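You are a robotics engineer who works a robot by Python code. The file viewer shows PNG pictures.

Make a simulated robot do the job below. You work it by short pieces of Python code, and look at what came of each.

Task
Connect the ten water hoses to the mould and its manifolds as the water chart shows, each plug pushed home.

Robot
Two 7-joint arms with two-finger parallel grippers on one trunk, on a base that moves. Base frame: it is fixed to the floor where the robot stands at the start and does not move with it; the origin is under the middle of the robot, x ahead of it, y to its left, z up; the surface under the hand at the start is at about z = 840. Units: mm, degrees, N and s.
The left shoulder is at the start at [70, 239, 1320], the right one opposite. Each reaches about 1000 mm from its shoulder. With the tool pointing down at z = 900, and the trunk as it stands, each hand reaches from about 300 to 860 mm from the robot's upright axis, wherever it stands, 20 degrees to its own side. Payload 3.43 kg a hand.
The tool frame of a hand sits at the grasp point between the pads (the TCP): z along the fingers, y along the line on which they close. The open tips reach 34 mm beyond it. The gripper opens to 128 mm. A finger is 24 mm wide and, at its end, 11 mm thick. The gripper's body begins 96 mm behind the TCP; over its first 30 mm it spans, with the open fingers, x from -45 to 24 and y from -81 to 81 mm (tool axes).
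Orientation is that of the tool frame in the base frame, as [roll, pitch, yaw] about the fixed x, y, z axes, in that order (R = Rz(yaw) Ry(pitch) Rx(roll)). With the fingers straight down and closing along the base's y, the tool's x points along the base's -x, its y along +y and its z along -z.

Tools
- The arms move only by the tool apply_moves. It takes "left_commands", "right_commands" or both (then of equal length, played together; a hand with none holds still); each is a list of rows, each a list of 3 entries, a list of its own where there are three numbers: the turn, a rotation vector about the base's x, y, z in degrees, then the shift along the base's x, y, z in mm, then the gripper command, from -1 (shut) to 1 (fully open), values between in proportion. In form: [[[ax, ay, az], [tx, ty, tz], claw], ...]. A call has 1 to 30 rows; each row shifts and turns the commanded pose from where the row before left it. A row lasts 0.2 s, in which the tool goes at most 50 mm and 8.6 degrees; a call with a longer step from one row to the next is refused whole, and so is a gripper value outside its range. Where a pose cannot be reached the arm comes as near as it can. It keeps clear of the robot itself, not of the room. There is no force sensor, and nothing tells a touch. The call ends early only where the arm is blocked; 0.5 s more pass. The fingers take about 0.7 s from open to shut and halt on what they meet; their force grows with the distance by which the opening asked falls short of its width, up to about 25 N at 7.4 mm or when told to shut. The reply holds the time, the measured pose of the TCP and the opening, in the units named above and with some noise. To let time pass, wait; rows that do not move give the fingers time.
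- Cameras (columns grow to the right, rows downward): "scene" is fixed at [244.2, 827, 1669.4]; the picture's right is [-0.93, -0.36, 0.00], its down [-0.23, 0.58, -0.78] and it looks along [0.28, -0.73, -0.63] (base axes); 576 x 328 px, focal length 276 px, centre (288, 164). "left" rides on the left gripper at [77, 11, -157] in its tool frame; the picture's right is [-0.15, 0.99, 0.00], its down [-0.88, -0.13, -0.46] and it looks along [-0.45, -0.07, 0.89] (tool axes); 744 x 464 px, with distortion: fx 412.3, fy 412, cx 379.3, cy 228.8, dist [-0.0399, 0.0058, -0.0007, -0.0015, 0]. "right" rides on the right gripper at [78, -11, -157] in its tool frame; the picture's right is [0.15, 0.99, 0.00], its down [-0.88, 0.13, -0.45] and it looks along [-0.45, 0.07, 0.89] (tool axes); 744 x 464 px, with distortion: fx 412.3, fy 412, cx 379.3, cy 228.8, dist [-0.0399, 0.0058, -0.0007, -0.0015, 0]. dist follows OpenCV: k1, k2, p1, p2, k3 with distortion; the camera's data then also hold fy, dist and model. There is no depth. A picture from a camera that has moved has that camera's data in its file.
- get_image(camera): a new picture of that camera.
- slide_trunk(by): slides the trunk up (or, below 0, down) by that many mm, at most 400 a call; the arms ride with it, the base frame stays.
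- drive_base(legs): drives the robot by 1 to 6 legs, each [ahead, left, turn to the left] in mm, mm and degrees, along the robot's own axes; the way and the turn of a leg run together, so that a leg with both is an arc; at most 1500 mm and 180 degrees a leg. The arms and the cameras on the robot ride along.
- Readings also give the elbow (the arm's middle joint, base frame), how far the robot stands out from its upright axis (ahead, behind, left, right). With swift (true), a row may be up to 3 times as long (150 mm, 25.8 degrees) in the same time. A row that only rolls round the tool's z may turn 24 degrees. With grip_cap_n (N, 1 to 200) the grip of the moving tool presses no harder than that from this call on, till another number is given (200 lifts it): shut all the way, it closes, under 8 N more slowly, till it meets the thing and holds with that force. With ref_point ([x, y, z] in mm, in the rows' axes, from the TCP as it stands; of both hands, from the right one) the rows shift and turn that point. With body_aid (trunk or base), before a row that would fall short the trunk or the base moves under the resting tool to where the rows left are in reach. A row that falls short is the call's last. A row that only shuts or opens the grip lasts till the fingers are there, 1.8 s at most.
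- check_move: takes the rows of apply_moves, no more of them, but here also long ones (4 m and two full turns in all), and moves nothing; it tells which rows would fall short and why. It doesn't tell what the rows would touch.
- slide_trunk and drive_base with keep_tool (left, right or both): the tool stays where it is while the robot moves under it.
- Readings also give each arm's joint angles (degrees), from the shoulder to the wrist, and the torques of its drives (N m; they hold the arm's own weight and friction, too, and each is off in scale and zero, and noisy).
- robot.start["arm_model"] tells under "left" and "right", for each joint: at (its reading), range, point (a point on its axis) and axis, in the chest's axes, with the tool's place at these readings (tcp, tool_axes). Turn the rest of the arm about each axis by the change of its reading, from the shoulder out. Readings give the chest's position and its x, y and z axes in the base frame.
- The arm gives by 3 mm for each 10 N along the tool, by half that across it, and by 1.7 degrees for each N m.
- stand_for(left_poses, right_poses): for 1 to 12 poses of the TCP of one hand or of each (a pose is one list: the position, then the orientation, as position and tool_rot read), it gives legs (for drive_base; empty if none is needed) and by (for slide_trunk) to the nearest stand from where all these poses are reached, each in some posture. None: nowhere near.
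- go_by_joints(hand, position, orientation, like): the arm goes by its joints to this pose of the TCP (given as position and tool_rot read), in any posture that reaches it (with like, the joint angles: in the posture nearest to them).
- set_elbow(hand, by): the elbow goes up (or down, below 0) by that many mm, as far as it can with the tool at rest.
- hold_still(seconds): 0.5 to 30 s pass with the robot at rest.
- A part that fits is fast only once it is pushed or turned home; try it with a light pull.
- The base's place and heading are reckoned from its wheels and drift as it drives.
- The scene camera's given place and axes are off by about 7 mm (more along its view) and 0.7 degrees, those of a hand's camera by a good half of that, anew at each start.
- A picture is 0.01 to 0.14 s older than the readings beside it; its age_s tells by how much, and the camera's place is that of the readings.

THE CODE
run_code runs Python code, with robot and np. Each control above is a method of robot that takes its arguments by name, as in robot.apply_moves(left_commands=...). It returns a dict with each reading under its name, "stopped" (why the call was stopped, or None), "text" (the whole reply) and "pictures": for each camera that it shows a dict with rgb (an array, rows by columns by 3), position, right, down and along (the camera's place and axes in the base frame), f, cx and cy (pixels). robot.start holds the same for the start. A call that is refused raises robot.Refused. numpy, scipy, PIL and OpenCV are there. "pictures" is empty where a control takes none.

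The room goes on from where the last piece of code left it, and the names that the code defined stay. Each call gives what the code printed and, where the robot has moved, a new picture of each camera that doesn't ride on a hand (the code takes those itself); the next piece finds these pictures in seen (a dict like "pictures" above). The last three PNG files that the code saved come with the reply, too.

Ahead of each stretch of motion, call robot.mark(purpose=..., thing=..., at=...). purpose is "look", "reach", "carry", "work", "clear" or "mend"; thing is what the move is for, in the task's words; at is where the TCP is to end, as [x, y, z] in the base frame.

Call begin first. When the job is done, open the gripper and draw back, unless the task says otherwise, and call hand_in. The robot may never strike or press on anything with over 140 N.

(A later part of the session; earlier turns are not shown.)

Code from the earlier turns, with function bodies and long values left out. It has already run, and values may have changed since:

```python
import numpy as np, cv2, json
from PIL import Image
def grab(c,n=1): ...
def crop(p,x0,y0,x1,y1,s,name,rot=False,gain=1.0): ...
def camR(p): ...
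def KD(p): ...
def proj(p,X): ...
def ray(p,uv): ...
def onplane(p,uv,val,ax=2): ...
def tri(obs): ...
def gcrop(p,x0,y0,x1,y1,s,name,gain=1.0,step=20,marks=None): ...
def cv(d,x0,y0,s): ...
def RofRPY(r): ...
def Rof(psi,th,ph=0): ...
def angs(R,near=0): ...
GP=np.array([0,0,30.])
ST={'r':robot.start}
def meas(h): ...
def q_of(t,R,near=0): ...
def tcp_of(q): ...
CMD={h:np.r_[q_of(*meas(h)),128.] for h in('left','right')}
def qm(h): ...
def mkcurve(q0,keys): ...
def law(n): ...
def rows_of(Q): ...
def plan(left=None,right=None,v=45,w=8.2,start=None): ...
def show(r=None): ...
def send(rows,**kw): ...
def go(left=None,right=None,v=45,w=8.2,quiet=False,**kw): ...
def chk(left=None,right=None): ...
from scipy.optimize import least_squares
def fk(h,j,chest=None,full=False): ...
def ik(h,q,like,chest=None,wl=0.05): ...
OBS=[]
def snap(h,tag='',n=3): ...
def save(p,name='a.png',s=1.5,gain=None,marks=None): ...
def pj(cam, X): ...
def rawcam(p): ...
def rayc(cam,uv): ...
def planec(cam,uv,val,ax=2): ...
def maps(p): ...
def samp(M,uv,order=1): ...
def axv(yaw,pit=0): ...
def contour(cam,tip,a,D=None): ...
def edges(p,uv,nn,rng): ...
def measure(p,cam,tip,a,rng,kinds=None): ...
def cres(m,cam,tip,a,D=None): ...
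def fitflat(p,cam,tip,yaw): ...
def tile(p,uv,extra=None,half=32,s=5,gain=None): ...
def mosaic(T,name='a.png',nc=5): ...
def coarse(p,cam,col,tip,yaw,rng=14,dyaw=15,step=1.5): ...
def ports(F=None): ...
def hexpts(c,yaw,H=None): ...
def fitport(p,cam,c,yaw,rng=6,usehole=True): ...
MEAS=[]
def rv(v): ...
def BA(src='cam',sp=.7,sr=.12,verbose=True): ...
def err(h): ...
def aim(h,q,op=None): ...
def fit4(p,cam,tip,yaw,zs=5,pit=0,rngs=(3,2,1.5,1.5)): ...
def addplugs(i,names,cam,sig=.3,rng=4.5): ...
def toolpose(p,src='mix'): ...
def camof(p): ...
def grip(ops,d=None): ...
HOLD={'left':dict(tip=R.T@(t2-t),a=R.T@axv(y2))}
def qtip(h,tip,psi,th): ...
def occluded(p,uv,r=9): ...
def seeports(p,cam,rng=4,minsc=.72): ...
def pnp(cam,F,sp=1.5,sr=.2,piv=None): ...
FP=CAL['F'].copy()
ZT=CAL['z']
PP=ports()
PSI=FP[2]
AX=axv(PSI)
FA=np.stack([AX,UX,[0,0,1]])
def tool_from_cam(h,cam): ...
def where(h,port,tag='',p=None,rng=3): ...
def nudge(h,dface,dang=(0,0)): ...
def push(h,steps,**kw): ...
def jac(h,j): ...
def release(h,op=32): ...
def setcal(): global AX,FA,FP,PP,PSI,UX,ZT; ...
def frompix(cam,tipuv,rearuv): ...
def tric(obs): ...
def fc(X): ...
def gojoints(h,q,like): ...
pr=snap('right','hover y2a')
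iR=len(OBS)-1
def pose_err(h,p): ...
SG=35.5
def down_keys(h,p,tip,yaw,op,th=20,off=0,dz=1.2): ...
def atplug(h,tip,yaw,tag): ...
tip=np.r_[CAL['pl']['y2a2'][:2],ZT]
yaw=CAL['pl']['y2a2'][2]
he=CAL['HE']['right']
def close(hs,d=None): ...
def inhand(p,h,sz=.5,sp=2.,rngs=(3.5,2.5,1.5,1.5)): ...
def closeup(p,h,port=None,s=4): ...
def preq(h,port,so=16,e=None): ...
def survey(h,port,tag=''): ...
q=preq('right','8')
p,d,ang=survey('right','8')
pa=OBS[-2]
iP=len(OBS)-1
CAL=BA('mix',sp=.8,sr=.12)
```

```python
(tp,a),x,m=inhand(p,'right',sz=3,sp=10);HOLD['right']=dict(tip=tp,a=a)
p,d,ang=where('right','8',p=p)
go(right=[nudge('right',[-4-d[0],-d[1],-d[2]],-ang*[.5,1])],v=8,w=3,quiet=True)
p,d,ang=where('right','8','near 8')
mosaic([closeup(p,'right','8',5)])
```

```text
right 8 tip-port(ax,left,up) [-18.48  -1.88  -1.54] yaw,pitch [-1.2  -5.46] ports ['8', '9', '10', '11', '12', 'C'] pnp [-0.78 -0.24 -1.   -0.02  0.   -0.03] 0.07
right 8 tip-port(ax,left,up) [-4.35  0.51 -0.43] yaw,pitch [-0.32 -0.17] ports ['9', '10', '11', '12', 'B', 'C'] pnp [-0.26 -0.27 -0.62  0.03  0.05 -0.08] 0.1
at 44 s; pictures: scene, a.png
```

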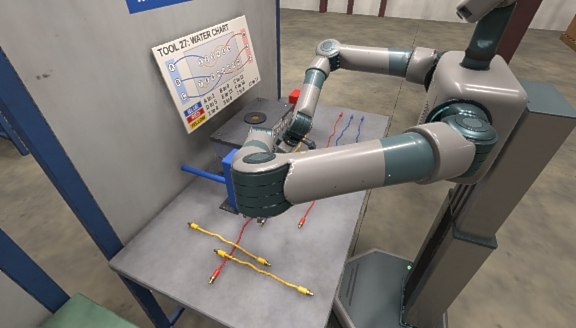

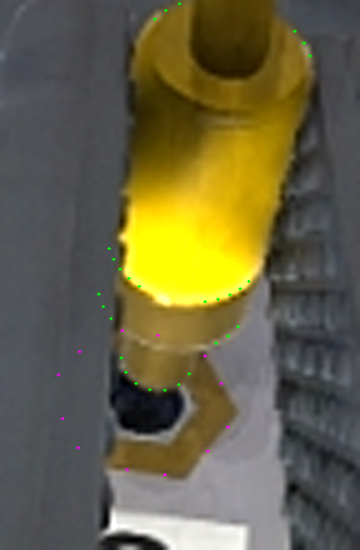

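```python
def home(h,port,d,over=10,pull=12):
    robot.mark(purpose='work',thing='push plug home in port '+port,at=(tcp_of(CMD[h])[0]+(15-d[0])*AX).tolist())
    L=15-d[0]+over; n=int(np.ceil(L/5.2)); w=np.r_[.5,np.ones(n-2),.7];w*=L/w.sum()
    steps=[(s,0,0) for s in w]; steps[0]=(w[0],-.8*d[1],-.8*d[2])
    push(h,steps)
    p,d,ang=where(h,port,'home '+port);T=[closeup(p,h,port)]
    if d[0]<13: 
        print('NOT HOME');return T,d
    push(h,[(-pull/2,0,0),(-pull/2,0,0)])
    p,d2,ang=where(h,port,'pull '+port);T.append(closeup(p,h,port))
    return T,d2
T,d=home('right','8',d)
mosaic(T)
```

```text
t 45.2 right err(face) [-10.   -0.2  -0.1] [ 0.  -0.9 -0.1] open 15.0 tq [34.6, 1.95, 12.21, -8.28, -4.77, -0.49, -0.09]
right 8 tip-port(ax,left,up) [15.69 -0.2  -0.33] yaw,pitch [-0.52 -1.24] ports ['9', '10', '11', '12', 'B', 'C'] pnp [-0.19 -0.36  0.07 -0.07  0.01 -0.06] 0.1
t 45.9 right err(face) [ 1.8 -1.3 -0.3] [-0.1  0.1 -0.1] open 15.0 tq [26.95, -0.8, 9.79, 0.92, -0.39, -0.59, 0.0]
right 8 tip-port(ax,left,up) [15.71 -0.23 -0.22] yaw,pitch [-0.61 -0.33] ports ['9', '10', '11', '12', 'B', 'C'] pnp [-0.08 -0.3   0.45 -0.03  0.07 -0.13] 0.1
at 46 s; pictures: scene, a.png
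```

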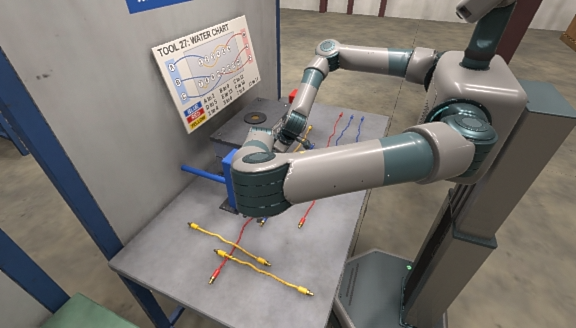

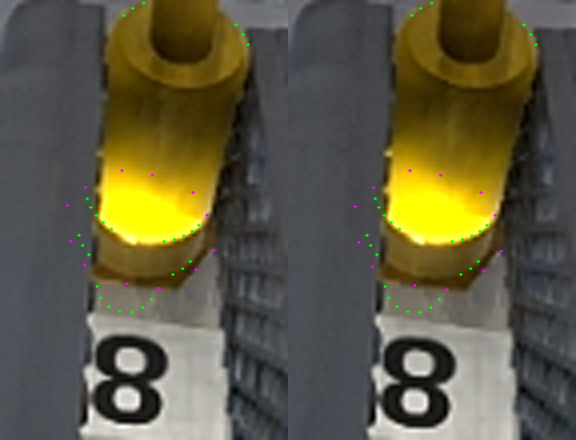

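```python
def hoverq(tip,yaw,h,hz=62,back=18,th=20,op=40):
    yaw=yaw+360*np.round(((90 if h=='left' else -90)-yaw)/360)
    g=np.array([tip[0],tip[1],ZT])-(SG+back)*axv(yaw)+[0,0,hz];return (g[0],g[1],g[2],yaw,th,0,op)
def plug(k): x=CAL['pl'][k];return np.r_[x[:2],ZT],x[2]
robot.mark(purpose='clear',thing='yellow plug in port 8',at=[610,-10,990])
release('right',30)
q=CMD['right'].copy();qr=hoverq(*plug('b1a'),'right');ql=hoverq(*plug('b1b'),'left');print(qr,ql)
robot.mark(purpose='reach',thing='blue hose for C to 11, both plugs',at=tcp_of(np.r_[plug('b1a')[0]-SG*axv(qr[3]),qr[3],20,0])[0].tolist())
go(right=[(q[0]-17,q[1],q[2]+36),(q[0]-60,q[1]-45,q[2]+60,-15,22),(555,-200,950,-65,20,0,40),qr],left=[(565,308,965),(567,270,950),ql])
def locate(h,col,tip,yaw,tag,rng=7,dyaw=10,p=None):
    p=p or snap(h,tag);cam=camof(p)
    t,y,sc=coarse(p,cam,col,np.r_[tip[:2],ZT],yaw,rng=rng,dyaw=dyaw);t,y,m,e=fitflat(p,cam,t,y)
    print(h,tag,t,round(y,1),'score',round(sc,2),'e',round(e,2),'moved',(t-tip)[:2])
    return p,t,y,tile(p,pj(cam,contour(cam,t,axv(y))[0])[::2],None,half=80,s=2.5)
LL=locate('left','b',*plug('b1b'),'hover b1b');RR=locate('right','b',*plug('b1a'),'hover b1a')
mosaic([LL[3],RR[3]])
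```

```text
(np.float64(549.1940803138375), np.float64(-285.5935246970777), np.float64(909.6073705077828), np.float64(-92.77470130491709), 20, 0, 40) (np.float64(571.2231368483906), np.float64(199.8546304120276), np.float64(909.6073705077828), np.float64(87.76455941864671), 20, 0, 40)
t 50.4 stopped None
  left G [567.8 201.5 911.   87.7  19.8   0.2] err [-3.4  1.6  1.4 -0.1 -0.2  0.2] open 40.0 j [86, 28, -110, 103, -104, 88, -14] elb [464, 408, 1290]
  right G [ 548.1 -287.5  909.   -92.8   20.2   -0.1] err [-1.1 -2.  -0.6 -0.1  0.2 -0.1] open 39.6 j [88, 38, -114, 108, -105, 86, -13] elb [428, -479, 1299]
left hover b1b [572.9 253.6 847.6] 87.3 score 1.95 e 0.15 moved [-0.4  0.3]
right hover b1a [ 546.4 -339.1  847.6] -92.8 score 1.93 e 0.13 moved [-0.3 -0.1]
at 50 s; pictures: scene, a.png
```

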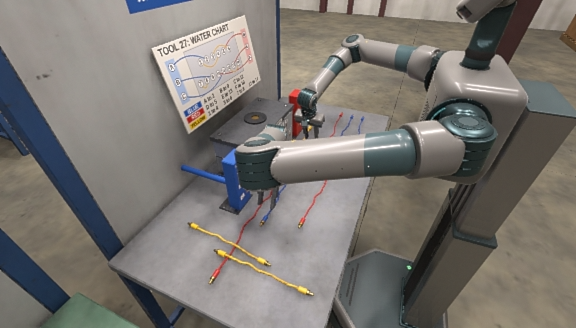

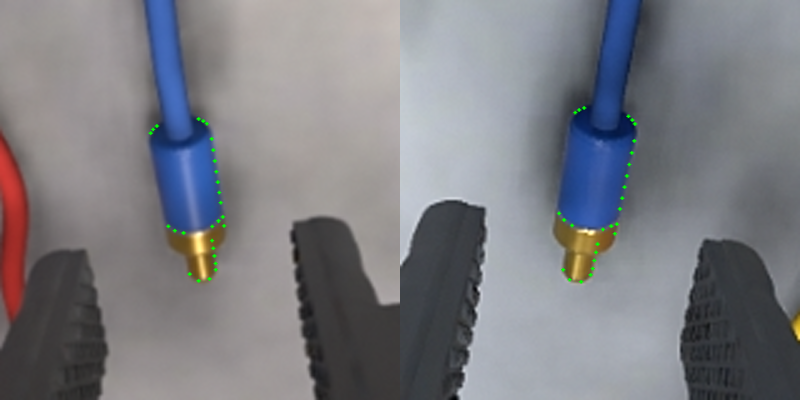

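```python
go(left=down_keys('left',LL[0],LL[1],LL[2],32),right=down_keys('right',RR[0],RR[1],RR[2],32),v=22,quiet=True)
def atboth(D):
    T=[];corr={}
    for h,(tip,yaw,tag) in D.items():
        p,tp,yw=atplug(h,tip,yaw,tag);T.append(closeup(p,h,None,3))
        t,R=toolpose(p);a=axv(yw);n=np.array([-a[1],a[0],0]);d=t+R@GP-tp
        corr[h]=(-d@a-SG)*a*.8-(d@n)*n*.8+np.array([0,0,np.clip(.9-d[2],-2,1)])
    print(corr);return T,corr
T,corr=atboth({'left':(LL[1],LL[2],'at b1b'),'right':(RR[1],RR[2],'at b1a')});mosaic(T);show()
```

```text
left plug [572.8 253.4 847.6] 87.0 e 0.22 free z -1.4 | G: s 34.4 side 0.1 dz -0.0 dyaw 0.1
right plug [ 546.7 -340.1  847.6] -92.6 e 0.21 free z 0.1 | G: s 37.0 side 0.4 dz 2.2 dyaw -0.3
{'left': array([ 0. , -0.8,  0.9]), 'right': array([-0.3, -1.2, -1.3])}
t 52.6 stopped None
  left G [571.8 218.6 847.3  87.1  19.9  -0.1] err [-2.1  1.6 -0.7 -0.3 -0.3  0. ] open 31.4 j [81, 28, -113, 99, -110, 84, -16] elb [454, 411, 1249]
  right G [ 548.2 -303.7  849.2  -92.9   20.1    0. ] err [-1.8 -1.3 -0.3 -0.1  0.3 -0.1] open 31.9 j [82, 38, -115, 104, -110, 82, -15] elb [418, -480, 1262]
at 53 s; pictures: scene, a.png
```

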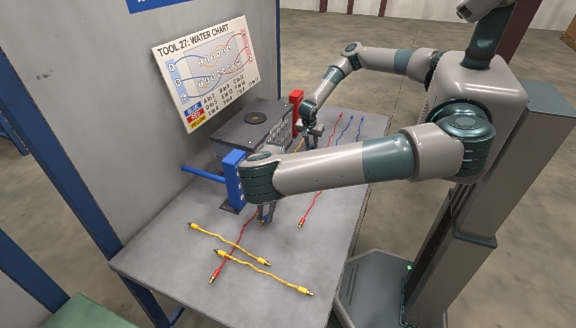

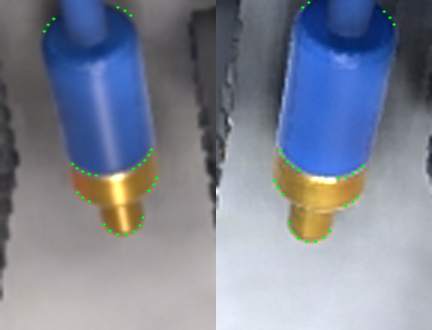

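```python
def regrip_est(h,tag):
    """after closing, plug still on the bench: axis height from the bench plane, rest from the picture"""
    p=snap(h,tag);t,R=toolpose(p);cam=camof(p);he=CAL['HE'][h]
    (tp,a),x,m=inhand(p,h,sz=1.5,sp=1.)
    g=tp-SG*a;dv=g-he[0];dv/=np.linalg.norm(dv);sl=(ZT-(t+R@g)[2])/(R@dv)[2]
    HOLD[h]=dict(tip=tp+dv*sl*.6,a=a)
    with np.printoptions(precision=2): print(h,'gripped',x,'e',round(m['e'],2),'slide',round(sl,2),HOLD[h]['tip'],'pitch',round(np.degrees(np.arcsin((R@a)[2])),1))
    return p
close(['left','right'],{'left':corr['left']*[1,1,.5],'right':corr['right']})
for h in('left','right'): regrip_est(h,'gripped b1')
EL=np.array([-2.7,1.8,0.]);ER=np.array([-.6,-1.,.3])
ql=preq('left','C',e=EL);qr=preq('right','11',e=ER);print(ql,qr)
KL=[(566,212,880,84),(548,205,935,66),(560,180,955,35),(595,156,925,6),tuple(ql)]
KR=[(544,-295,880,-88),(535,-275,935,-70),(550,-205,960,-39),(585,-142,935,-10),tuple(qr)]
chk(KL,KR)
robot.mark(purpose='carry',thing='blue hose to C and 11',at=tcp_of(ql)[0].tolist())
go(left=KL,right=KR)
pL,dL,aL=survey('left','C');pR,dR,aR=survey('right','11')
def pair(pa,pb,name='b.png',s=1.0):
    Image.fromarray(np.hstack([gcrop(p,0,0,744,400,s,None,gain=1.5 if p['hand']=='right' else 1.1)[::-1,::-1] for p in(pa,pb)])).save(name)
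pair(pL,pR);mosaic([closeup(pL,'left','C'),closeup(pR,'right','11')])
```

```text
closed [14.8, 14.8]
left gripped [ 1.59 -0.09  0.52  0.5   0.27] e 0.2 slide -0.72 [-33.44  -0.23  42.6 ] pitch -0.5
right gripped [ 0.74  0.08 -0.14 -0.5   0.57] e 0.18 slide -0.3 [-34.78  -0.28  44.48] pitch 0.5
[625.4 153.8 904.2  -2.3  20.4   0. ] [ 609.3 -134.6  916.1   -2.3   19.6    0. ]
every row is in reach
t 56.7 stopped None
  left G [623.5 155.4 906.   -2.2  20.2  -0.2] err [-1.9  1.6  1.9  0.2 -0.2 -0.2] open 14.7 j [92, 33, -119, 112, -123, 61, -91] elb [443, 448, 1313]
  right G [ 609.9 -134.   918.    -2.4   19.6    0.1] err [ 0.6  0.6  2.  -0.  -0.   0.1] open 14.7 j [93, 30, -118, 113, -121, 65, -83] elb [454, -433, 1322]
inhand [ 0.74 -0.01 -0.03  1.05  0.28] e 0.19 n 32 [-33.91  -0.41  43.44]
left C tip-port(ax,left,up) [-15.27  -0.13  -0.12] yaw,pitch [-0.43 -1.19] ports ['8', '9'] pnp [-0.61 -0.6  -0.32  0.02 -0.   -0.02] 0.03
inhand [ 0.32 -0.06 -0.04  0.28 -0.31] e 0.26 n 36 [-35.04  -0.15  44.71]
right 11 tip-port(ax,left,up) [-14.38   1.41   0.28] yaw,pitch [-0.27 -0.26] ports ['7', '8', '9', '12', '13', '14'] pnp [-0.67  0.34 -0.82  0.09 -0.    0.02] 0.12
at 57 s; pictures: scene, b.png, a.png
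```

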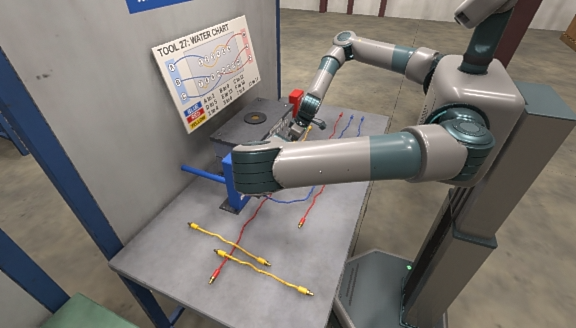

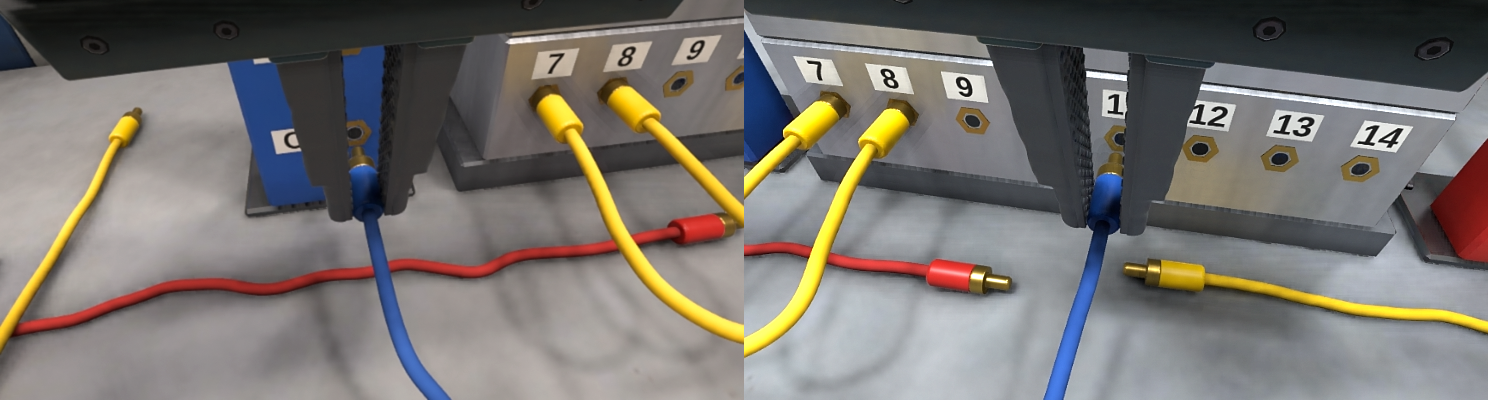

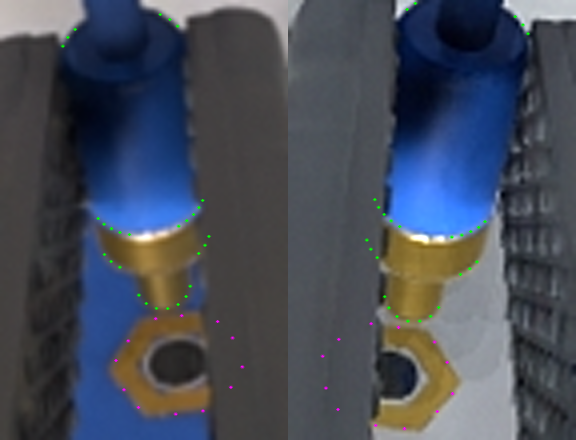

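```python
FILLED={'7','8'}
def fittarget(p,h,cam,port):
    """fit the target port from the part of it that shows between the fingers"""
    t,R=tool_from_cam(h,cam);he=CAL['HE'][h];c=PP[port].copy();_,_,u,w=hexpts(c,PSI)
    Pc=pj(he,contour(he,HOLD[h]['tip'],HOLD[h]['a'])[0]);hull=cv2.convexHull(Pc.astype(np.float32))
    for r in(3.5,2,1.5):
        P,T,_,_=hexpts(c,PSI);Pt=(P-t)@R;vis=np.ones(len(P),bool)
        for xx in(-12,12):
            y=he[0][1]+(Pt[:,1]-he[0][1])*(xx-he[0][0])/(Pt[:,0]-he[0][0]);vis&=np.abs(y)<p['open']/2-1.6
        uv=pj(cam,P);vis&=np.array([cv2.pointPolygonTest(hull,(float(a),float(b)),True)<-2.5 for a,b in uv])
        tt=pj(cam,P+.2*T)-uv;tt/=np.linalg.norm(tt,axis=1,keepdims=True);nn=np.c_[-tt[:,1],tt[:,0]]
        if r>3: vis[24:]=False
        off,stg=edges(p,uv,nn,r);ok=(stg>4)&vis;M=uv+off[:,None]*nn
        if ok.sum()<5: return None
        s=least_squares(lambda x:np.r_[((pj(cam,P+x[0]*u+x[1]*w)-M)*nn).sum(1)[ok],.1*np.array(x)],[0,0],loss='cauchy',f_scale=.4);c=c+s.x[0]*u+s.x[1]*w
    return dict(c=c,uv=pj(cam,c),e=np.median(np.abs(s.fun[:-2])),n=ok.sum())
def where(h,port,tag='',p=None,rng=3):
    p=p or snap(h,tag);cam=camof(p);F={k:f for k,f in seeports(p,cam,rng=rng).items() if k not in FILLED and k!=port}
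    cam2,x,e=pnp(cam,F,piv=PP[port]) if F else (cam,np.zeros(6),0)
    f=fittarget(p,h,cam2,port);note=''
    if f and f['e']<.4: note='target %s n%d'%(np.round(FA@(f['c']-PP[port]),2)[1:].tolist(),f['n']);F[port]=f;cam2,x,e=pnp(cam,F,piv=PP[port])
    t,R=tool_from_cam(h,cam2)
    tip=t+R@HOLD[h]['tip'];a=R@HOLD[h]['a'];d=FA@(tip-PP[port]);aa=FA@a
    ang=np.degrees([np.arctan2(aa[1],aa[0]),np.arcsin(aa[2])])
    with np.printoptions(precision=2): print(h,port,'tip(ax,left,up)',d,'ang',ang,list(F),'pnp',x[:3],round(e,2),note)
    p['F']=F;p['cam']=cam2
    return p,d,ang
pL,dL,aL=where('left','C',p=pL);pR,dR,aR=where('right','11',p=pR)
def enter(J,depth=5):
    """J: {hand:(port,d,ang)}: line up while advancing, then put the tip in"""
    h0=list(J)[0];robot.mark(purpose='work',thing='push plugs home in '+' and '.join(J[h][0] for h in J),at=(tcp_of(CMD[h0])[0]+(15-J[h0][1][0])*AX).tolist())
    K={}
    for h,(port,d,ang) in J.items():
        da=-ang*[.6,.9];k1=nudge(h,[min(-6-d[0],12) if d[0]<-8 else 1,-.85*d[1],-.9*d[2]],da);k2=nudge(h,[depth-d[0],-.85*d[1],-.9*d[2]],da)
        K[h]=[k1,k2]
    go(**K,v=5.5,w=3,quiet=True)
    out={};T=[]
    for h,(port,_,_) in J.items():
        p,d,ang=where(h,port,'in '+port);out[h]=(port,d,ang);T.append(closeup(p,h,port,3))
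    return out,T
J,T=enter({'left':('C',dL,aL),'right':('11',dR,aR)});mosaic(T)
```

```text
left C tip(ax,left,up) [-15.23   0.03   0.04] ang [-0.47 -1.19] ['9', 'C'] pnp [-0.57 -0.45 -0.16] 0.02 target [0.04, -0.14] n18
right 11 tip(ax,left,up) [-14.31   1.36   0.25] ang [-0.27 -0.26] ['9', '12', '13', '14', '11'] pnp [-0.6   0.29 -0.85] 0.19 target [0.17, 0.05] n14
left C tip(ax,left,up) [ 4.37 -0.16 -0.37] ang [-0.46  0.08] ['9', 'C'] pnp [-0.77 -0.23  0.03] 0.01 target [-0.19, 0.13] n6
right 11 tip(ax,left,up) [ 4.33  0.04 -0.54] ang [-0.27 -0.31] ['9', '12', '13', '14', '11'] pnp [-0.68 -0.01  0.52] 0.08 target [0.07, 0.07] n8
at 58 s; pictures: scene, a.png
```

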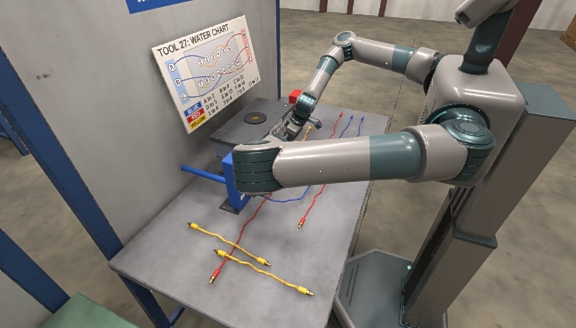

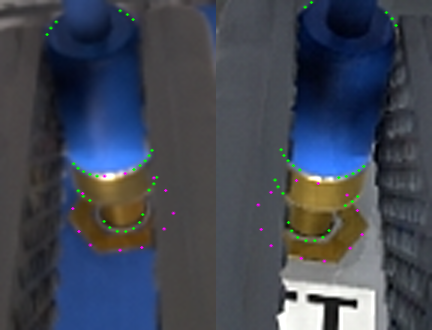

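```python
def push2(hs,steps):
    rows={h:[] for h in hs}
    for s in steps:
        for h in hs:
            w=AX*(s[h] if isinstance(s,dict) else s);rows[h].append([[0,0,0],w.tolist(),float(CMD[h][6]/64-1)]);CMD[h][:3]+=w
    r=send(rows)
    for h in hs: print(' t',r['time'],h,'err',FA@err(h)[:3],'open',r[h+'_opening'],'tq45',r[h+'_joint torques'][3:5])
def seat(J,fw=20,pull=12):
    hs=list(J);T=[];push2(hs,[fw*x for x in(.2,.3,.3,.2)]);D={}
    for h in hs:
        p,d,ang=where(h,J[h][0],'home '+J[h][0]);D[h]=d;T.append(closeup(p,h,J[h][0]))
    if min(d[0] for d in D.values())<13.3: print('NOT HOME');return T,False
    push2(hs,[-pull/2,-pull/2]);ok=True
    for h in hs:
        p,d,ang=where(h,J[h][0],'pull '+J[h][0]);T.append(closeup(p,h,J[h][0]))
        if D[h][0]-d[0]>.6: print('MOVED',h);ok=False
        else: FILLED.add(J[h][0])
    return T,ok
T,ok=seat(J);mosaic(T);print(ok)
```

```text
t 59.6 left err [-11.    2.8   2. ] open 14.7 tq45 [-7.54, -3.14]
 t 59.6 right err [-8.8 -0.2  0.6] open 14.7 tq45 [-5.94, -3.42]
left C tip(ax,left,up) [15.72 -0.29 -0.46] ang [-0.51 -1.19] ['9', 'B'] pnp [-1.02 -0.55 -0.52] 0.02 
right 11 tip(ax,left,up) [16.31  0.06 -0.84] ang [-0.2 -0.8] ['9', '12', '13', '14'] pnp [ 0.12  1.22 -0.48] 0.12 
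 t 60.4 left err [0.2 1.7 0.4] open 14.7 tq45 [-1.47, -0.25]
 t 60.4 right err [ 3.6  2.  -0.9] open 14.7 tq45 [1.44, 0.5]
left C tip(ax,left,up) [15.41 -0.25  0.02] ang [-0.53 -0.  ] ['9', 'B'] pnp [-0.27 -0.11  0.82] 0.01 
right 11 tip(ax,left,up) [16.35  0.   -0.58] ang [-0.14  0.31] ['9', '12', '13', '14'] pnp [-0.59 -1.15  0.28] 0.08 
True
at 60 s; pictures: scene, a.png
```

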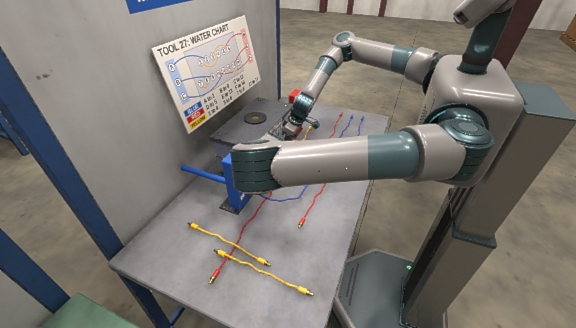

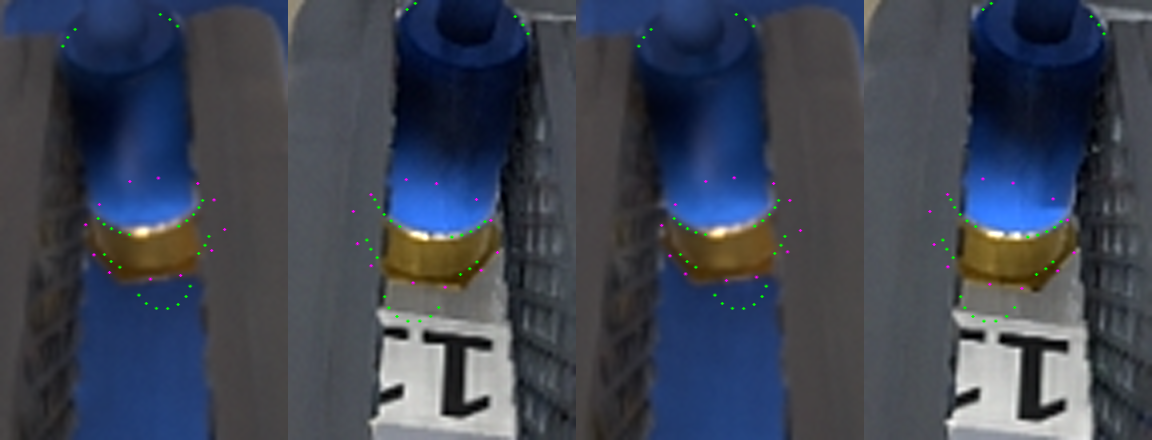

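```python
def release2(hs,op=30):
    rows={h:[[[0,0,0],[0,0,0],op/64-1]] for h in hs}
    for h in hs: CMD[h][6]=op
    return send(rows)
def upkey(h,d=42):
    q=CMD[h];a=axv(q[3]);th=np.radians(q[4]);return tuple(q[:3]-d*np.sin(th)*a+[0,0,d*np.cos(th)])
robot.mark(purpose='clear',thing='blue plugs in C and 11',at=[570,130,1030])
release2(['left','right'])
go(left=[upkey('left'),(585,135,1000,15,20,0)],right=[upkey('right'),(575,-175,1005,-15,20,0)],quiet=True)
pl=snap('left','after C');pr=snap('right','after 11')
def drive(dy,dx=0):
    e={h:err(h) for h in CMD}
    r=robot.drive_base(legs=[[dx,dy,0]]);ST['r']=r
    for h in CMD: CMD[h][:6]=qm(h)-e[h]
    print(r['robot x, y, heading'],r['chest position'],r['stopped']);show()
robot.mark(purpose='reach',thing='yellow hose for 12 to 14, left plug',at=[575,-189,876])
drive(-110)
pl2=snap('left','after drive');pr2=snap('right','after drive')
for p in(pl,pr,pl2,pr2):
    cam=camof(p);F={k:f for k,f in seeports(p,cam,rng=9).items() if k not in FILLED};p['F']=F
    print(p['hand'],p['tag'],{k:np.round(FA@(F[k]['c']-PP[k]),1)[1:].tolist() for k in F})
pair(pl2,pr2)
```

```text
[-0.1, -106.9, -0.2] [4.6, -110.1, 1316.0] None
t 64.8 stopped None
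  left G [582.1  27.4 999.8  14.9  19.8   0. ] err [-3.   1.9  0.9 -0.1 -0.2  0. ] open 29.7 j [100, 30, -114, 121, -112, 75, -70] elb [452, 318, 1374]
  right G [ 576.4 -285.9 1007.1  -14.9   20.     0. ] err [ 1.9 -1.2  2.6  0.1  0.   0.3] open 29.4 j [102, 36, -115, 124, -113, 75, -72] elb [430, -574, 1374]
left after C {'1': [0.1, -0.2], '2': [0.0, -0.2], '9': [-0.1, -0.4], '10': [-0.2, -0.5], 'A': [0.6, -0.1], 'B': [0.6, -0.4]}
right after 11 {'1': [-1.5, 0.8], '2': [-1.2, 0.8], '3': [-1.0, 0.9], '5': [-0.5, 1.0], '9': [-1.4, 1.2], '10': [-1.2, 1.2], '12': [-0.7, 1.2], '14': [-0.5, 1.2], 'E': [0.1, 1.2], 'F': [-0.2, 1.2]}
left after drive {'2': [-1.3, -0.7], '3': [-1.4, -0.8], '4': [-1.6, -0.8], '5': [-1.7, -0.9], '9': [-1.3, -1.0], '10': [-1.4, -1.2], '12': [-1.8, -1.2], 'B': [-0.6, -0.6]}
right after drive {'3': [-1.6, -0.1], '4': [-1.6, -0.2], '5': [-1.6, -0.2], '9': [-1.6, -0.3], '10': [-1.6, -0.4], '12': [-1.7, -0.4], '13': [-1.7, -0.3], 'D': [-1.4, 0.2], 'E': [-1.6, -0.2], 'F': [-1.7, -0.6]}
at 65 s; pictures: scene, b.png
```

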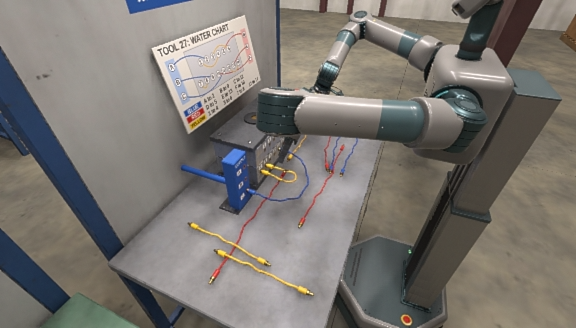

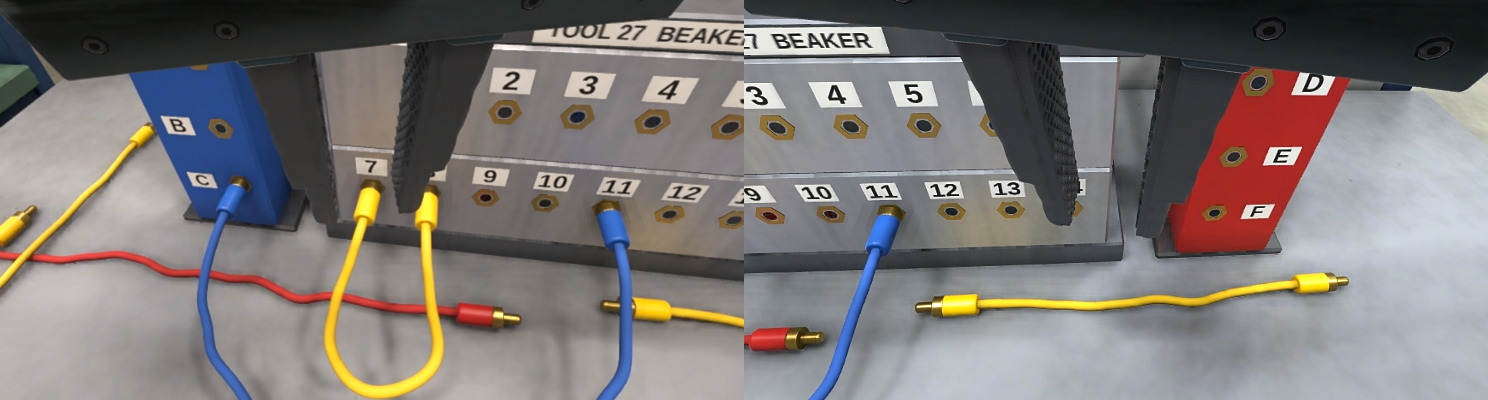

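```python
for i,o in enumerate(OBS):
    if o['tag'] in('after C','after 11','pre C','pre 11'):
        for k,f in o['F'].items(): MEAS.append((i,'port',k,f['uv'],.25))
CAL=BA('mix',sp=.8,sr=.12,verbose=False);setcal()
with np.printoptions(precision=2): print(CAL['x'][:25])
import copy
def reframe(pics):
    """after a drive: shift and turn the model into the present reckoning"""
    o=np.r_[FP[:2],0]
    def f(x):
        R=rv([0,0,x[2]]);return np.concatenate([np.ravel([(pj(camof(p),o+R@(PP[k]-o)+[x[0],x[1],x[3]])-p['F'][k]['uv'])/.5 for k in p['F']]) for p in pics]+[[x[3]/.4,x[2]/.2]])
    x=least_squares(f,np.zeros(4),loss='soft_l1').x;R=rv([0,0,x[2]]);print('reframe',np.round(x,2).tolist())
    CAL['F']=CAL['F'].copy();CAL['F'][:3]+=x[:3]
    for k,v in CAL['pl'].items(): CAL['pl'][k]=np.r_[(o+R@(np.r_[v[:2],0]-o))[:2]+x[:2],v[2]+x[2]]
    setcal()
reframe([pl2,pr2])
for k,pp in(('y1b',pr2),('y1a',pr2)): locate('right','y',*plug(k),k,p=pp)
tip,yaw=plug('y1b');g=tip-38*axv(yaw);print(g,fc(g))
gc=g+AX*(-89-fc(g)[0]);print(gc)
qh=(gc[0],gc[1]-20,ZT+65,PSI+90,20,0,120)
KL=[(545,-60,1000,45,20,0,70),(560,-185,965,82,20,0,120),qh];KR=[(530,-400,1010,-25),(480,-520,1000,-45,20,0,40)]
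chk(KL,KR)
```

```text
[   5.68    0.99   -3.17    0.14    0.16   -0.43   -5.43   -1.77    6.92    0.15    0.2    -0.06  847.87  663.33 -116.13   -2.32   43.93  994.62  914.67
  269.79    0.32 -270.01    0.29 1024.2    59.97]
reframe [-0.53, -1.35, 0.03, -0.44]
right y1b [ 621.1 -147.   847.9] 89.2 score 1.97 e 0.2 moved [-0.2 -0.2]
right y1a [ 612.5 -510.3  847.9] -91.9 score 1.94 e 0.15 moved [ 0.3 -0.1]
[ 620.8 -184.8  847.9] [-39.2 -69.  847.9]
[ 571.1 -182.8  847.9]
every row is in reach
at 65 s; pictures: scene
```

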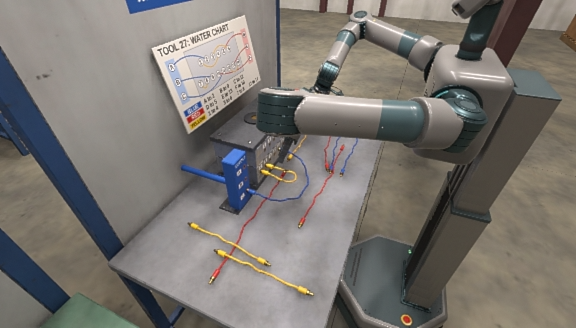

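```python
go(left=KL,right=KR)
LL=locate('left','y',*plug('y1b'),'hover y1b');p=LL[0];print(pose_err('left',p))
save(p,'a.png',s=1.3)
```

```text
t 68.8 stopped None
  left G [ 568.5 -201.4  914.    87.4   20.     0. ] err [-2.7  1.4  1.1 -0.3 -0.   0. ] open 119.4 j [85, -10, -108, 71, -93, 91, -10] elb [485, 23, 1273]
  right G [ 482.6 -523.7 1003.1  -44.8   20.     0.6] err [ 2.6 -3.7  3.1  0.2  0.   0.6] open 39.5 j [106, 68, -121, 135, -117, 82, -65] elb [246, -740, 1352]
left hover y1b [ 622.2 -146.8  847.9] 88.6 score 1.98 e 0.16 moved [0.8 0.1]
[-2.2  0.2  0.6 -0.3 -0.  -0.1]
at 69 s; pictures: scene, a.png
```

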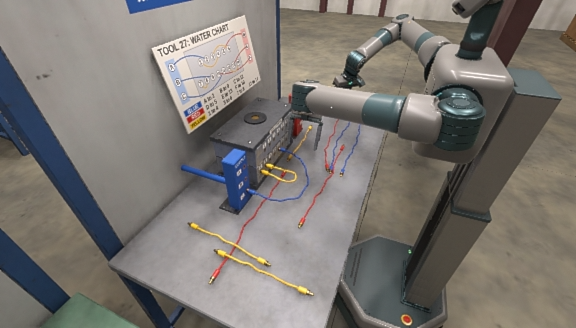

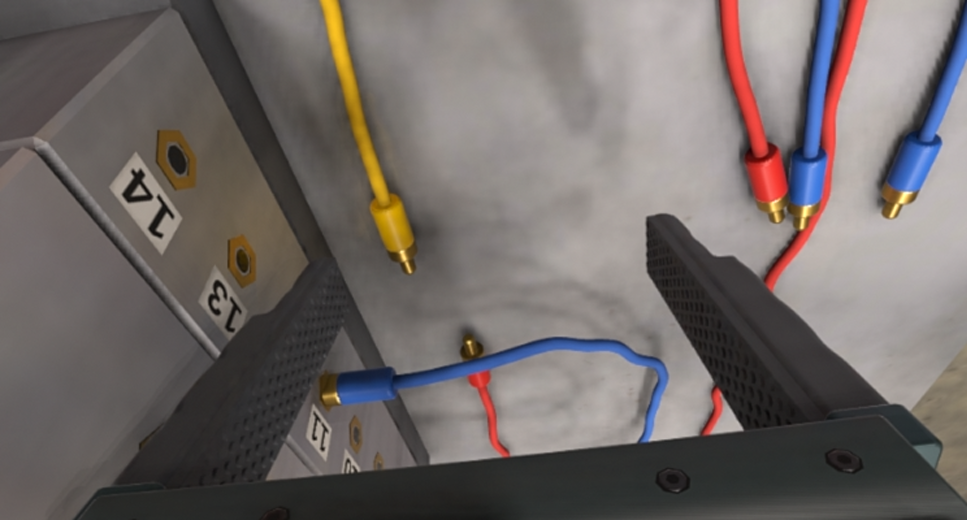

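```python
tip,yaw=LL[1],LL[2];g=tip-40*axv(yaw);g[0]-=51.3;e=pose_err('left',p)
q=np.r_[g[0],g[1],ZT+3.2,PSI+90,20,0]-e*[1,1,1,.7,.7,.7];print(q)
go(left=[(q[0],q[1]-5,q[2]+20,q[3],q[4],q[5],126),tuple(q)+(126,)],v=18,quiet=True)
p=snap('left','straddle y1b');LL=locate('left','y',tip,yaw,'straddle y1b',p=p,rng=3);t,R=toolpose(p);print('G',t+R@GP,'plug in tool',R.T@(LL[1]-36*axv(LL[2])-t));show()
save(p,'a.png',s=1.3)
```

```text
[ 572.1 -186.9  850.5   87.9   20.     0.1]
left straddle y1b [ 621.9 -147.7  847.9] 88.4 score 1.92 e 0.17 moved [-0.3 -0.9]
G [ 568.6 -186.1  852.7] plug in tool [ -2.8 -52.2  36.2]
t 70.4 stopped None
  left G [ 568.3 -185.   853.8   87.4   20.1    0.1] err [-3.8  1.9  3.3 -0.5  0.1  0. ] open 124.4 j [80, -9, -112, 69, -96, 87, -11] elb [482, 28, 1233]
  right G [ 482.7 -523.7 1003.1  -44.8   20.     0.6] err [ 2.7 -3.7  3.1  0.2  0.   0.6] open 39.5 j [106, 69, -121, 135, -117, 82, -65] elb [250, -737, 1350]
at 70 s; pictures: scene, a.png
```

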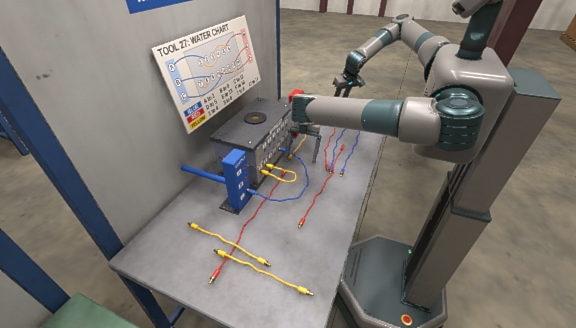

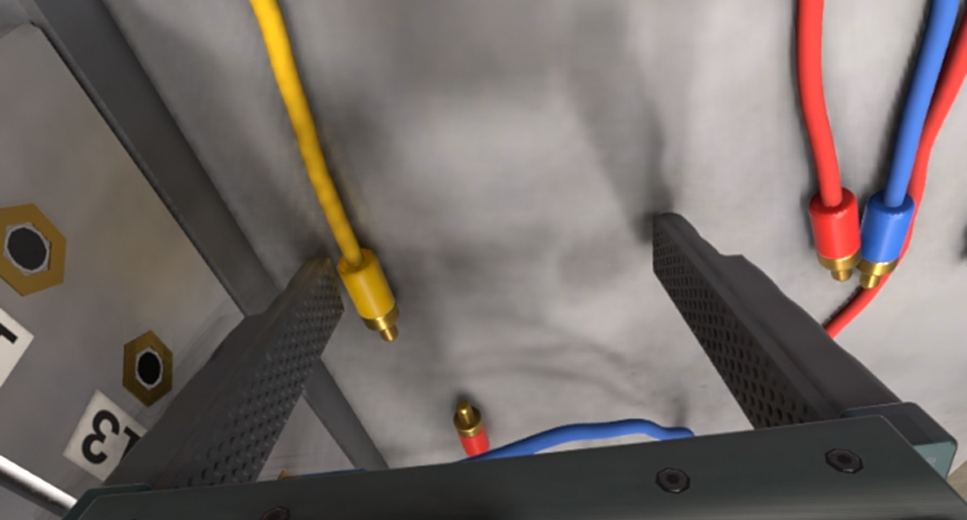

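```python
rows=[[[0,0,0],[0,0,-2.8],126/64-1]]+[[[0,0,0],[0,0,0],o/64-1] for o in(110,92,74,56,42,32)]
CMD['left'][2]-=2.8;CMD['left'][6]=32;send({'left':rows});show()
t,R=meas('left');g=t+R@GP
LL=locate('left','y',g+36*axv(88)+[6,0,0],88,'swept y1b',rng=14,dyaw=25);mosaic([LL[3]])
```

```text
t 72.6 stopped None
  left G [ 568.  -185.5  849.7   88.1   20.     0.3] err [-4.1  1.4  2.   0.2 -0.   0.2] open 32.3 j [80, -10, -112, 68, -96, 87, -11] elb [477, 28, 1232]
  right G [ 482.7 -523.8 1003.   -44.8   20.     0.6] err [ 2.7 -3.8  3.   0.2  0.   0.6] open 39.5 j [106, 69, -121, 135, -117, 82, -65] elb [250, -737, 1350]
left swept y1b [ 562.2 -150.6  847.9] 102.0 score 1.97 e 0.19 moved [-13.1  -1. ]
at 73 s; pictures: scene, a.png
```

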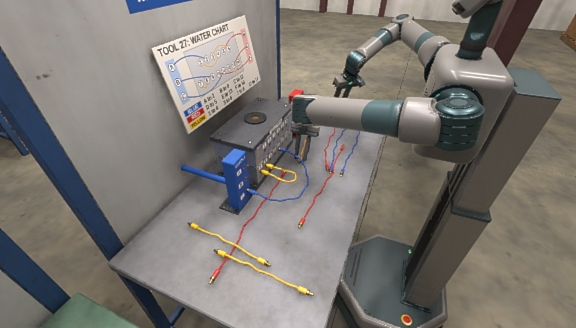

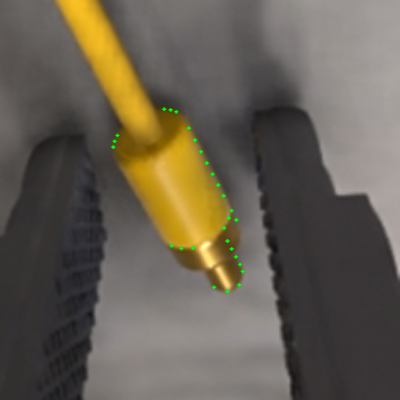

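```python
def nominal_hold(h,s=SG):
    t,R=meas(h);a=R.T@axv(angs(R)[0]);a[1]=0;a/=np.linalg.norm(a);up=R.T@np.array([0,0,1.]);up[1]=0
    HOLD[h]=dict(tip=GP+up*(ZT-(t+R@GP)[2])+s*a,a=a)
def coarse_hold(p,h,col):
    """slide the held-plug model along its axis to match the picture"""
    he=CAL['HE'][h];m=maps(p);a=HOLD[h]['a'];best=[]
    for ds in np.arange(-10,10.1,.5):
        P,T,k=contour(he,HOLD[h]['tip']+ds*a,a);sel=np.isin(k,(3,5,6))&(np.abs(P[:,1])<6.5)
        uv=pj(he,P[sel]);t=pj(he,P[sel]+.2*T[sel])-uv;t/=np.linalg.norm(t,axis=1,keepdims=True);nn=np.c_[-t[:,1],t[:,0]]
        d=np.stack([samp(m['I'][...,c],uv+1.2*nn)-samp(m['I'][...,c],uv-1.2*nn) for c in range(3)],-1)
        best.append((np.mean(np.sqrt(np.linalg.norm(d,axis=1))),ds))
    ds=max(best)[1];HOLD[h]['tip']=HOLD[h]['tip']+ds*a;return ds
def regrip_est(h,tag,col=None,sp=1.):
    p=snap(h,tag);t,R=toolpose(p);cam=camof(p);he=CAL['HE'][h]
    ds=coarse_hold(p,h,col) if col else 0
    (tp,a),x,m=inhand(p,h,sz=1.5,sp=sp)
    pit=np.arcsin((R@a)[2]);zg=ZT+max(-20.5*np.sin(pit),12.5*np.sin(pit))
    g=tp-SG*a;dv=g-he[0];dv/=np.linalg.norm(dv);sl=(zg-(t+R@g)[2])/(R@dv)[2]
    HOLD[h]=dict(tip=tp+dv*sl*.6,a=a)
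    with np.printoptions(precision=2): print(h,'gripped ds',ds,x,'e',round(m['e'],2),'slide',round(sl,2),HOLD[h]['tip'],'pitch',round(np.degrees(pit),1))
    return p
nominal_hold('left');close(['left'],{'left':np.array([1.0,0,-.6])});nominal_hold('left')
p=regrip_est('left','gripped y1b','y');mosaic([closeup(p,'left',None,4)])
pr=snap('right','wait y1a');save(pr,'b.png',s=1.0)
```

```text
closed [14.6]
left gripped ds 0.5 [ 0.19 -0.09  0.1   0.59 -0.75] e 0.14 slide -0.49 [-33.47   0.39  43.24] pitch -0.6
at 73 s; pictures: scene, a.png, b.png
```

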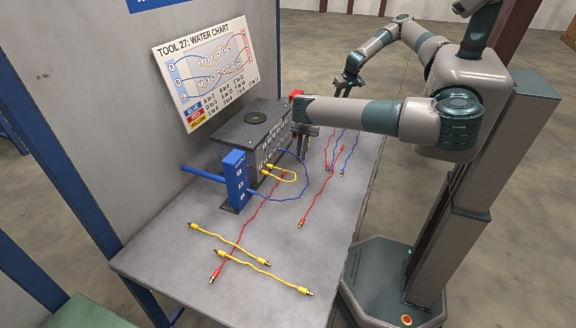

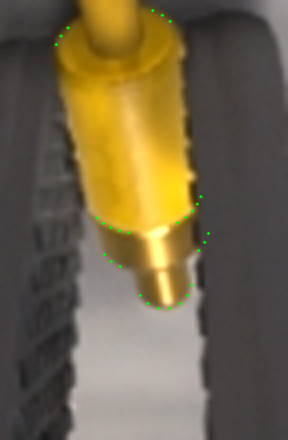

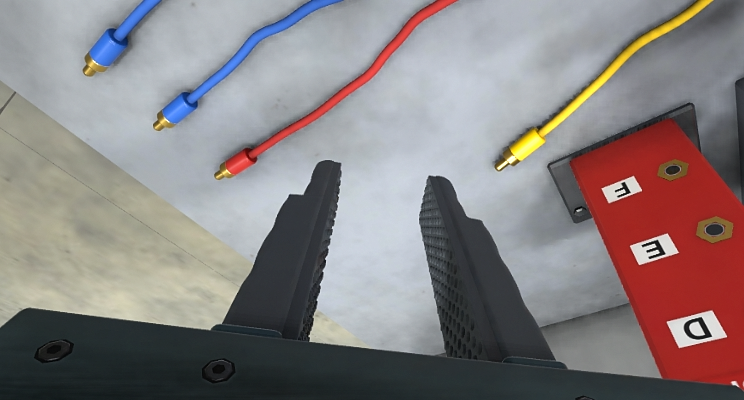

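```python
q=preq('left','12',e=np.array([-2.5,1.5,1.]));print(q)
KL=[(555,-197,862,76),(520,-205,895,45),(550,-190,920,12),tuple(q)];chk(KL)
robot.mark(purpose='carry',thing='yellow hose plug to port 12',at=tcp_of(q)[0].tolist())
go(left=KL,quiet=True)
pL,dL,aL=survey('left','12');pr=snap('right','wait y1a 2')
pair(pL,pr);mosaic([closeup(pL,'left','12')])
```

```text
[ 610.7 -183.1  914.3   -2.3   20.6    0. ]
every row is in reach
inhand [ 0.02 -0.03  0.01  0.23  0.1 ] e 0.15 n 34 [-33.43   0.3   43.39]
left 12 tip(ax,left,up) [-17.     1.02  -0.02] ang [ 0.58 -0.43] ['9', '10', '14', 'E', 'F', '12'] pnp [-0.35  0.8   0.02] 0.13 target [-0.0, -0.08] n20
at 78 s; pictures: scene, b.png, a.png
```

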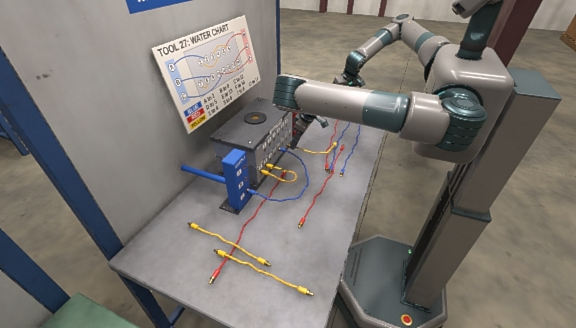

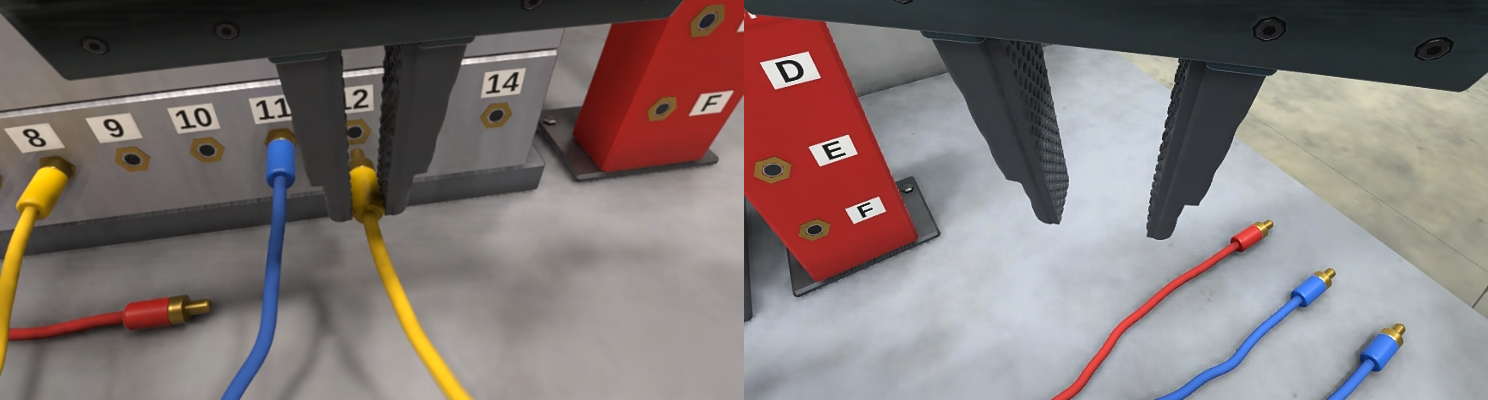

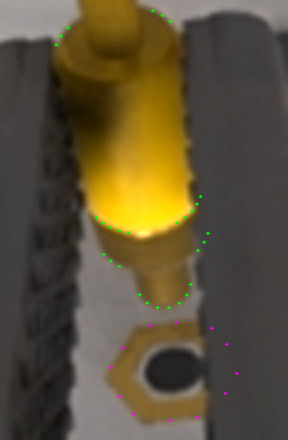

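```python
def mseat(d): return d[0]+d[2]/.84
def seat(J,fw=20,pull=12):
    hs=list(J);T=[];push2(hs,[fw*x for x in(.2,.3,.3,.2)]);D={}
    for h in hs:
        p,d,ang=where(h,J[h][0],'home '+J[h][0]);D[h]=mseat(d);T.append(closeup(p,h,J[h][0],3))
    if min(D.values())<14.3: print('NOT HOME',D);return T,False
    push2(hs,[-pull/2,-pull/2]);ok=True
    for h in hs:
        p,d,ang=where(h,J[h][0],'pull '+J[h][0]);T.append(closeup(p,h,J[h][0],4));print('  seat',J[h][0],round(D[h],2),'after pull',round(mseat(d),2))
        if D[h]-mseat(d)>.5: print('MOVED',h);ok=False
        else: FILLED.add(J[h][0])
    return T,ok
def insert(J):
    for h,(port,d,ang) in J.items(): assert abs(d[1])<5 and abs(d[2])<5 and -24<d[0]<-8 and np.abs(ang).max()<9
    J2,T=enter(J)
    if all(v[1][0]>2.8 and abs(v[1][1])<1.2 and abs(v[1][2])<1.5 for v in J2.values()):
        T2,ok=seat(J2);T=T2[len(J):] if ok else T2[:len(J)]
    else: print('NOT ENTERED');ok=False
    mosaic(T);print('ok',ok);return ok
ok=insert({'left':('12',dL,aL)})
S=grab('scene',4);crop(S,270,110,380,200,8,'b.png')
```

```text
left 12 tip(ax,left,up) [ 3.82 -0.03  0.31] ang [ 0.35 -0.03] ['9', '10', '14', 'F', '12'] pnp [-1.33  0.58  0.03] 0.1 target [0.05, -0.08] n7
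 t 80.6 left err [-13.    2.7   2.5] open 14.6 tq45 [-7.81, -3.21]
left 12 tip(ax,left,up) [14.91  0.09  0.11] ang [ 0.43 -1.16] ['2', '9', '10', '14', 'F'] pnp [-0.68  0.04  0.41] 0.12 
 t 82.3 left err [-0.4  3.   2.7] open 14.6 tq45 [-1.41, 0.24]
left 12 tip(ax,left,up) [14.79  0.13  0.28] ang [ 0.39 -0.  ] ['2', '9', '10', '14', 'F'] pnp [-0.51 -0.36 -0.92] 0.09 
  seat 12 15.05 after pull 15.13
ok True
at 82 s; pictures: scene, a.png, b.png
```

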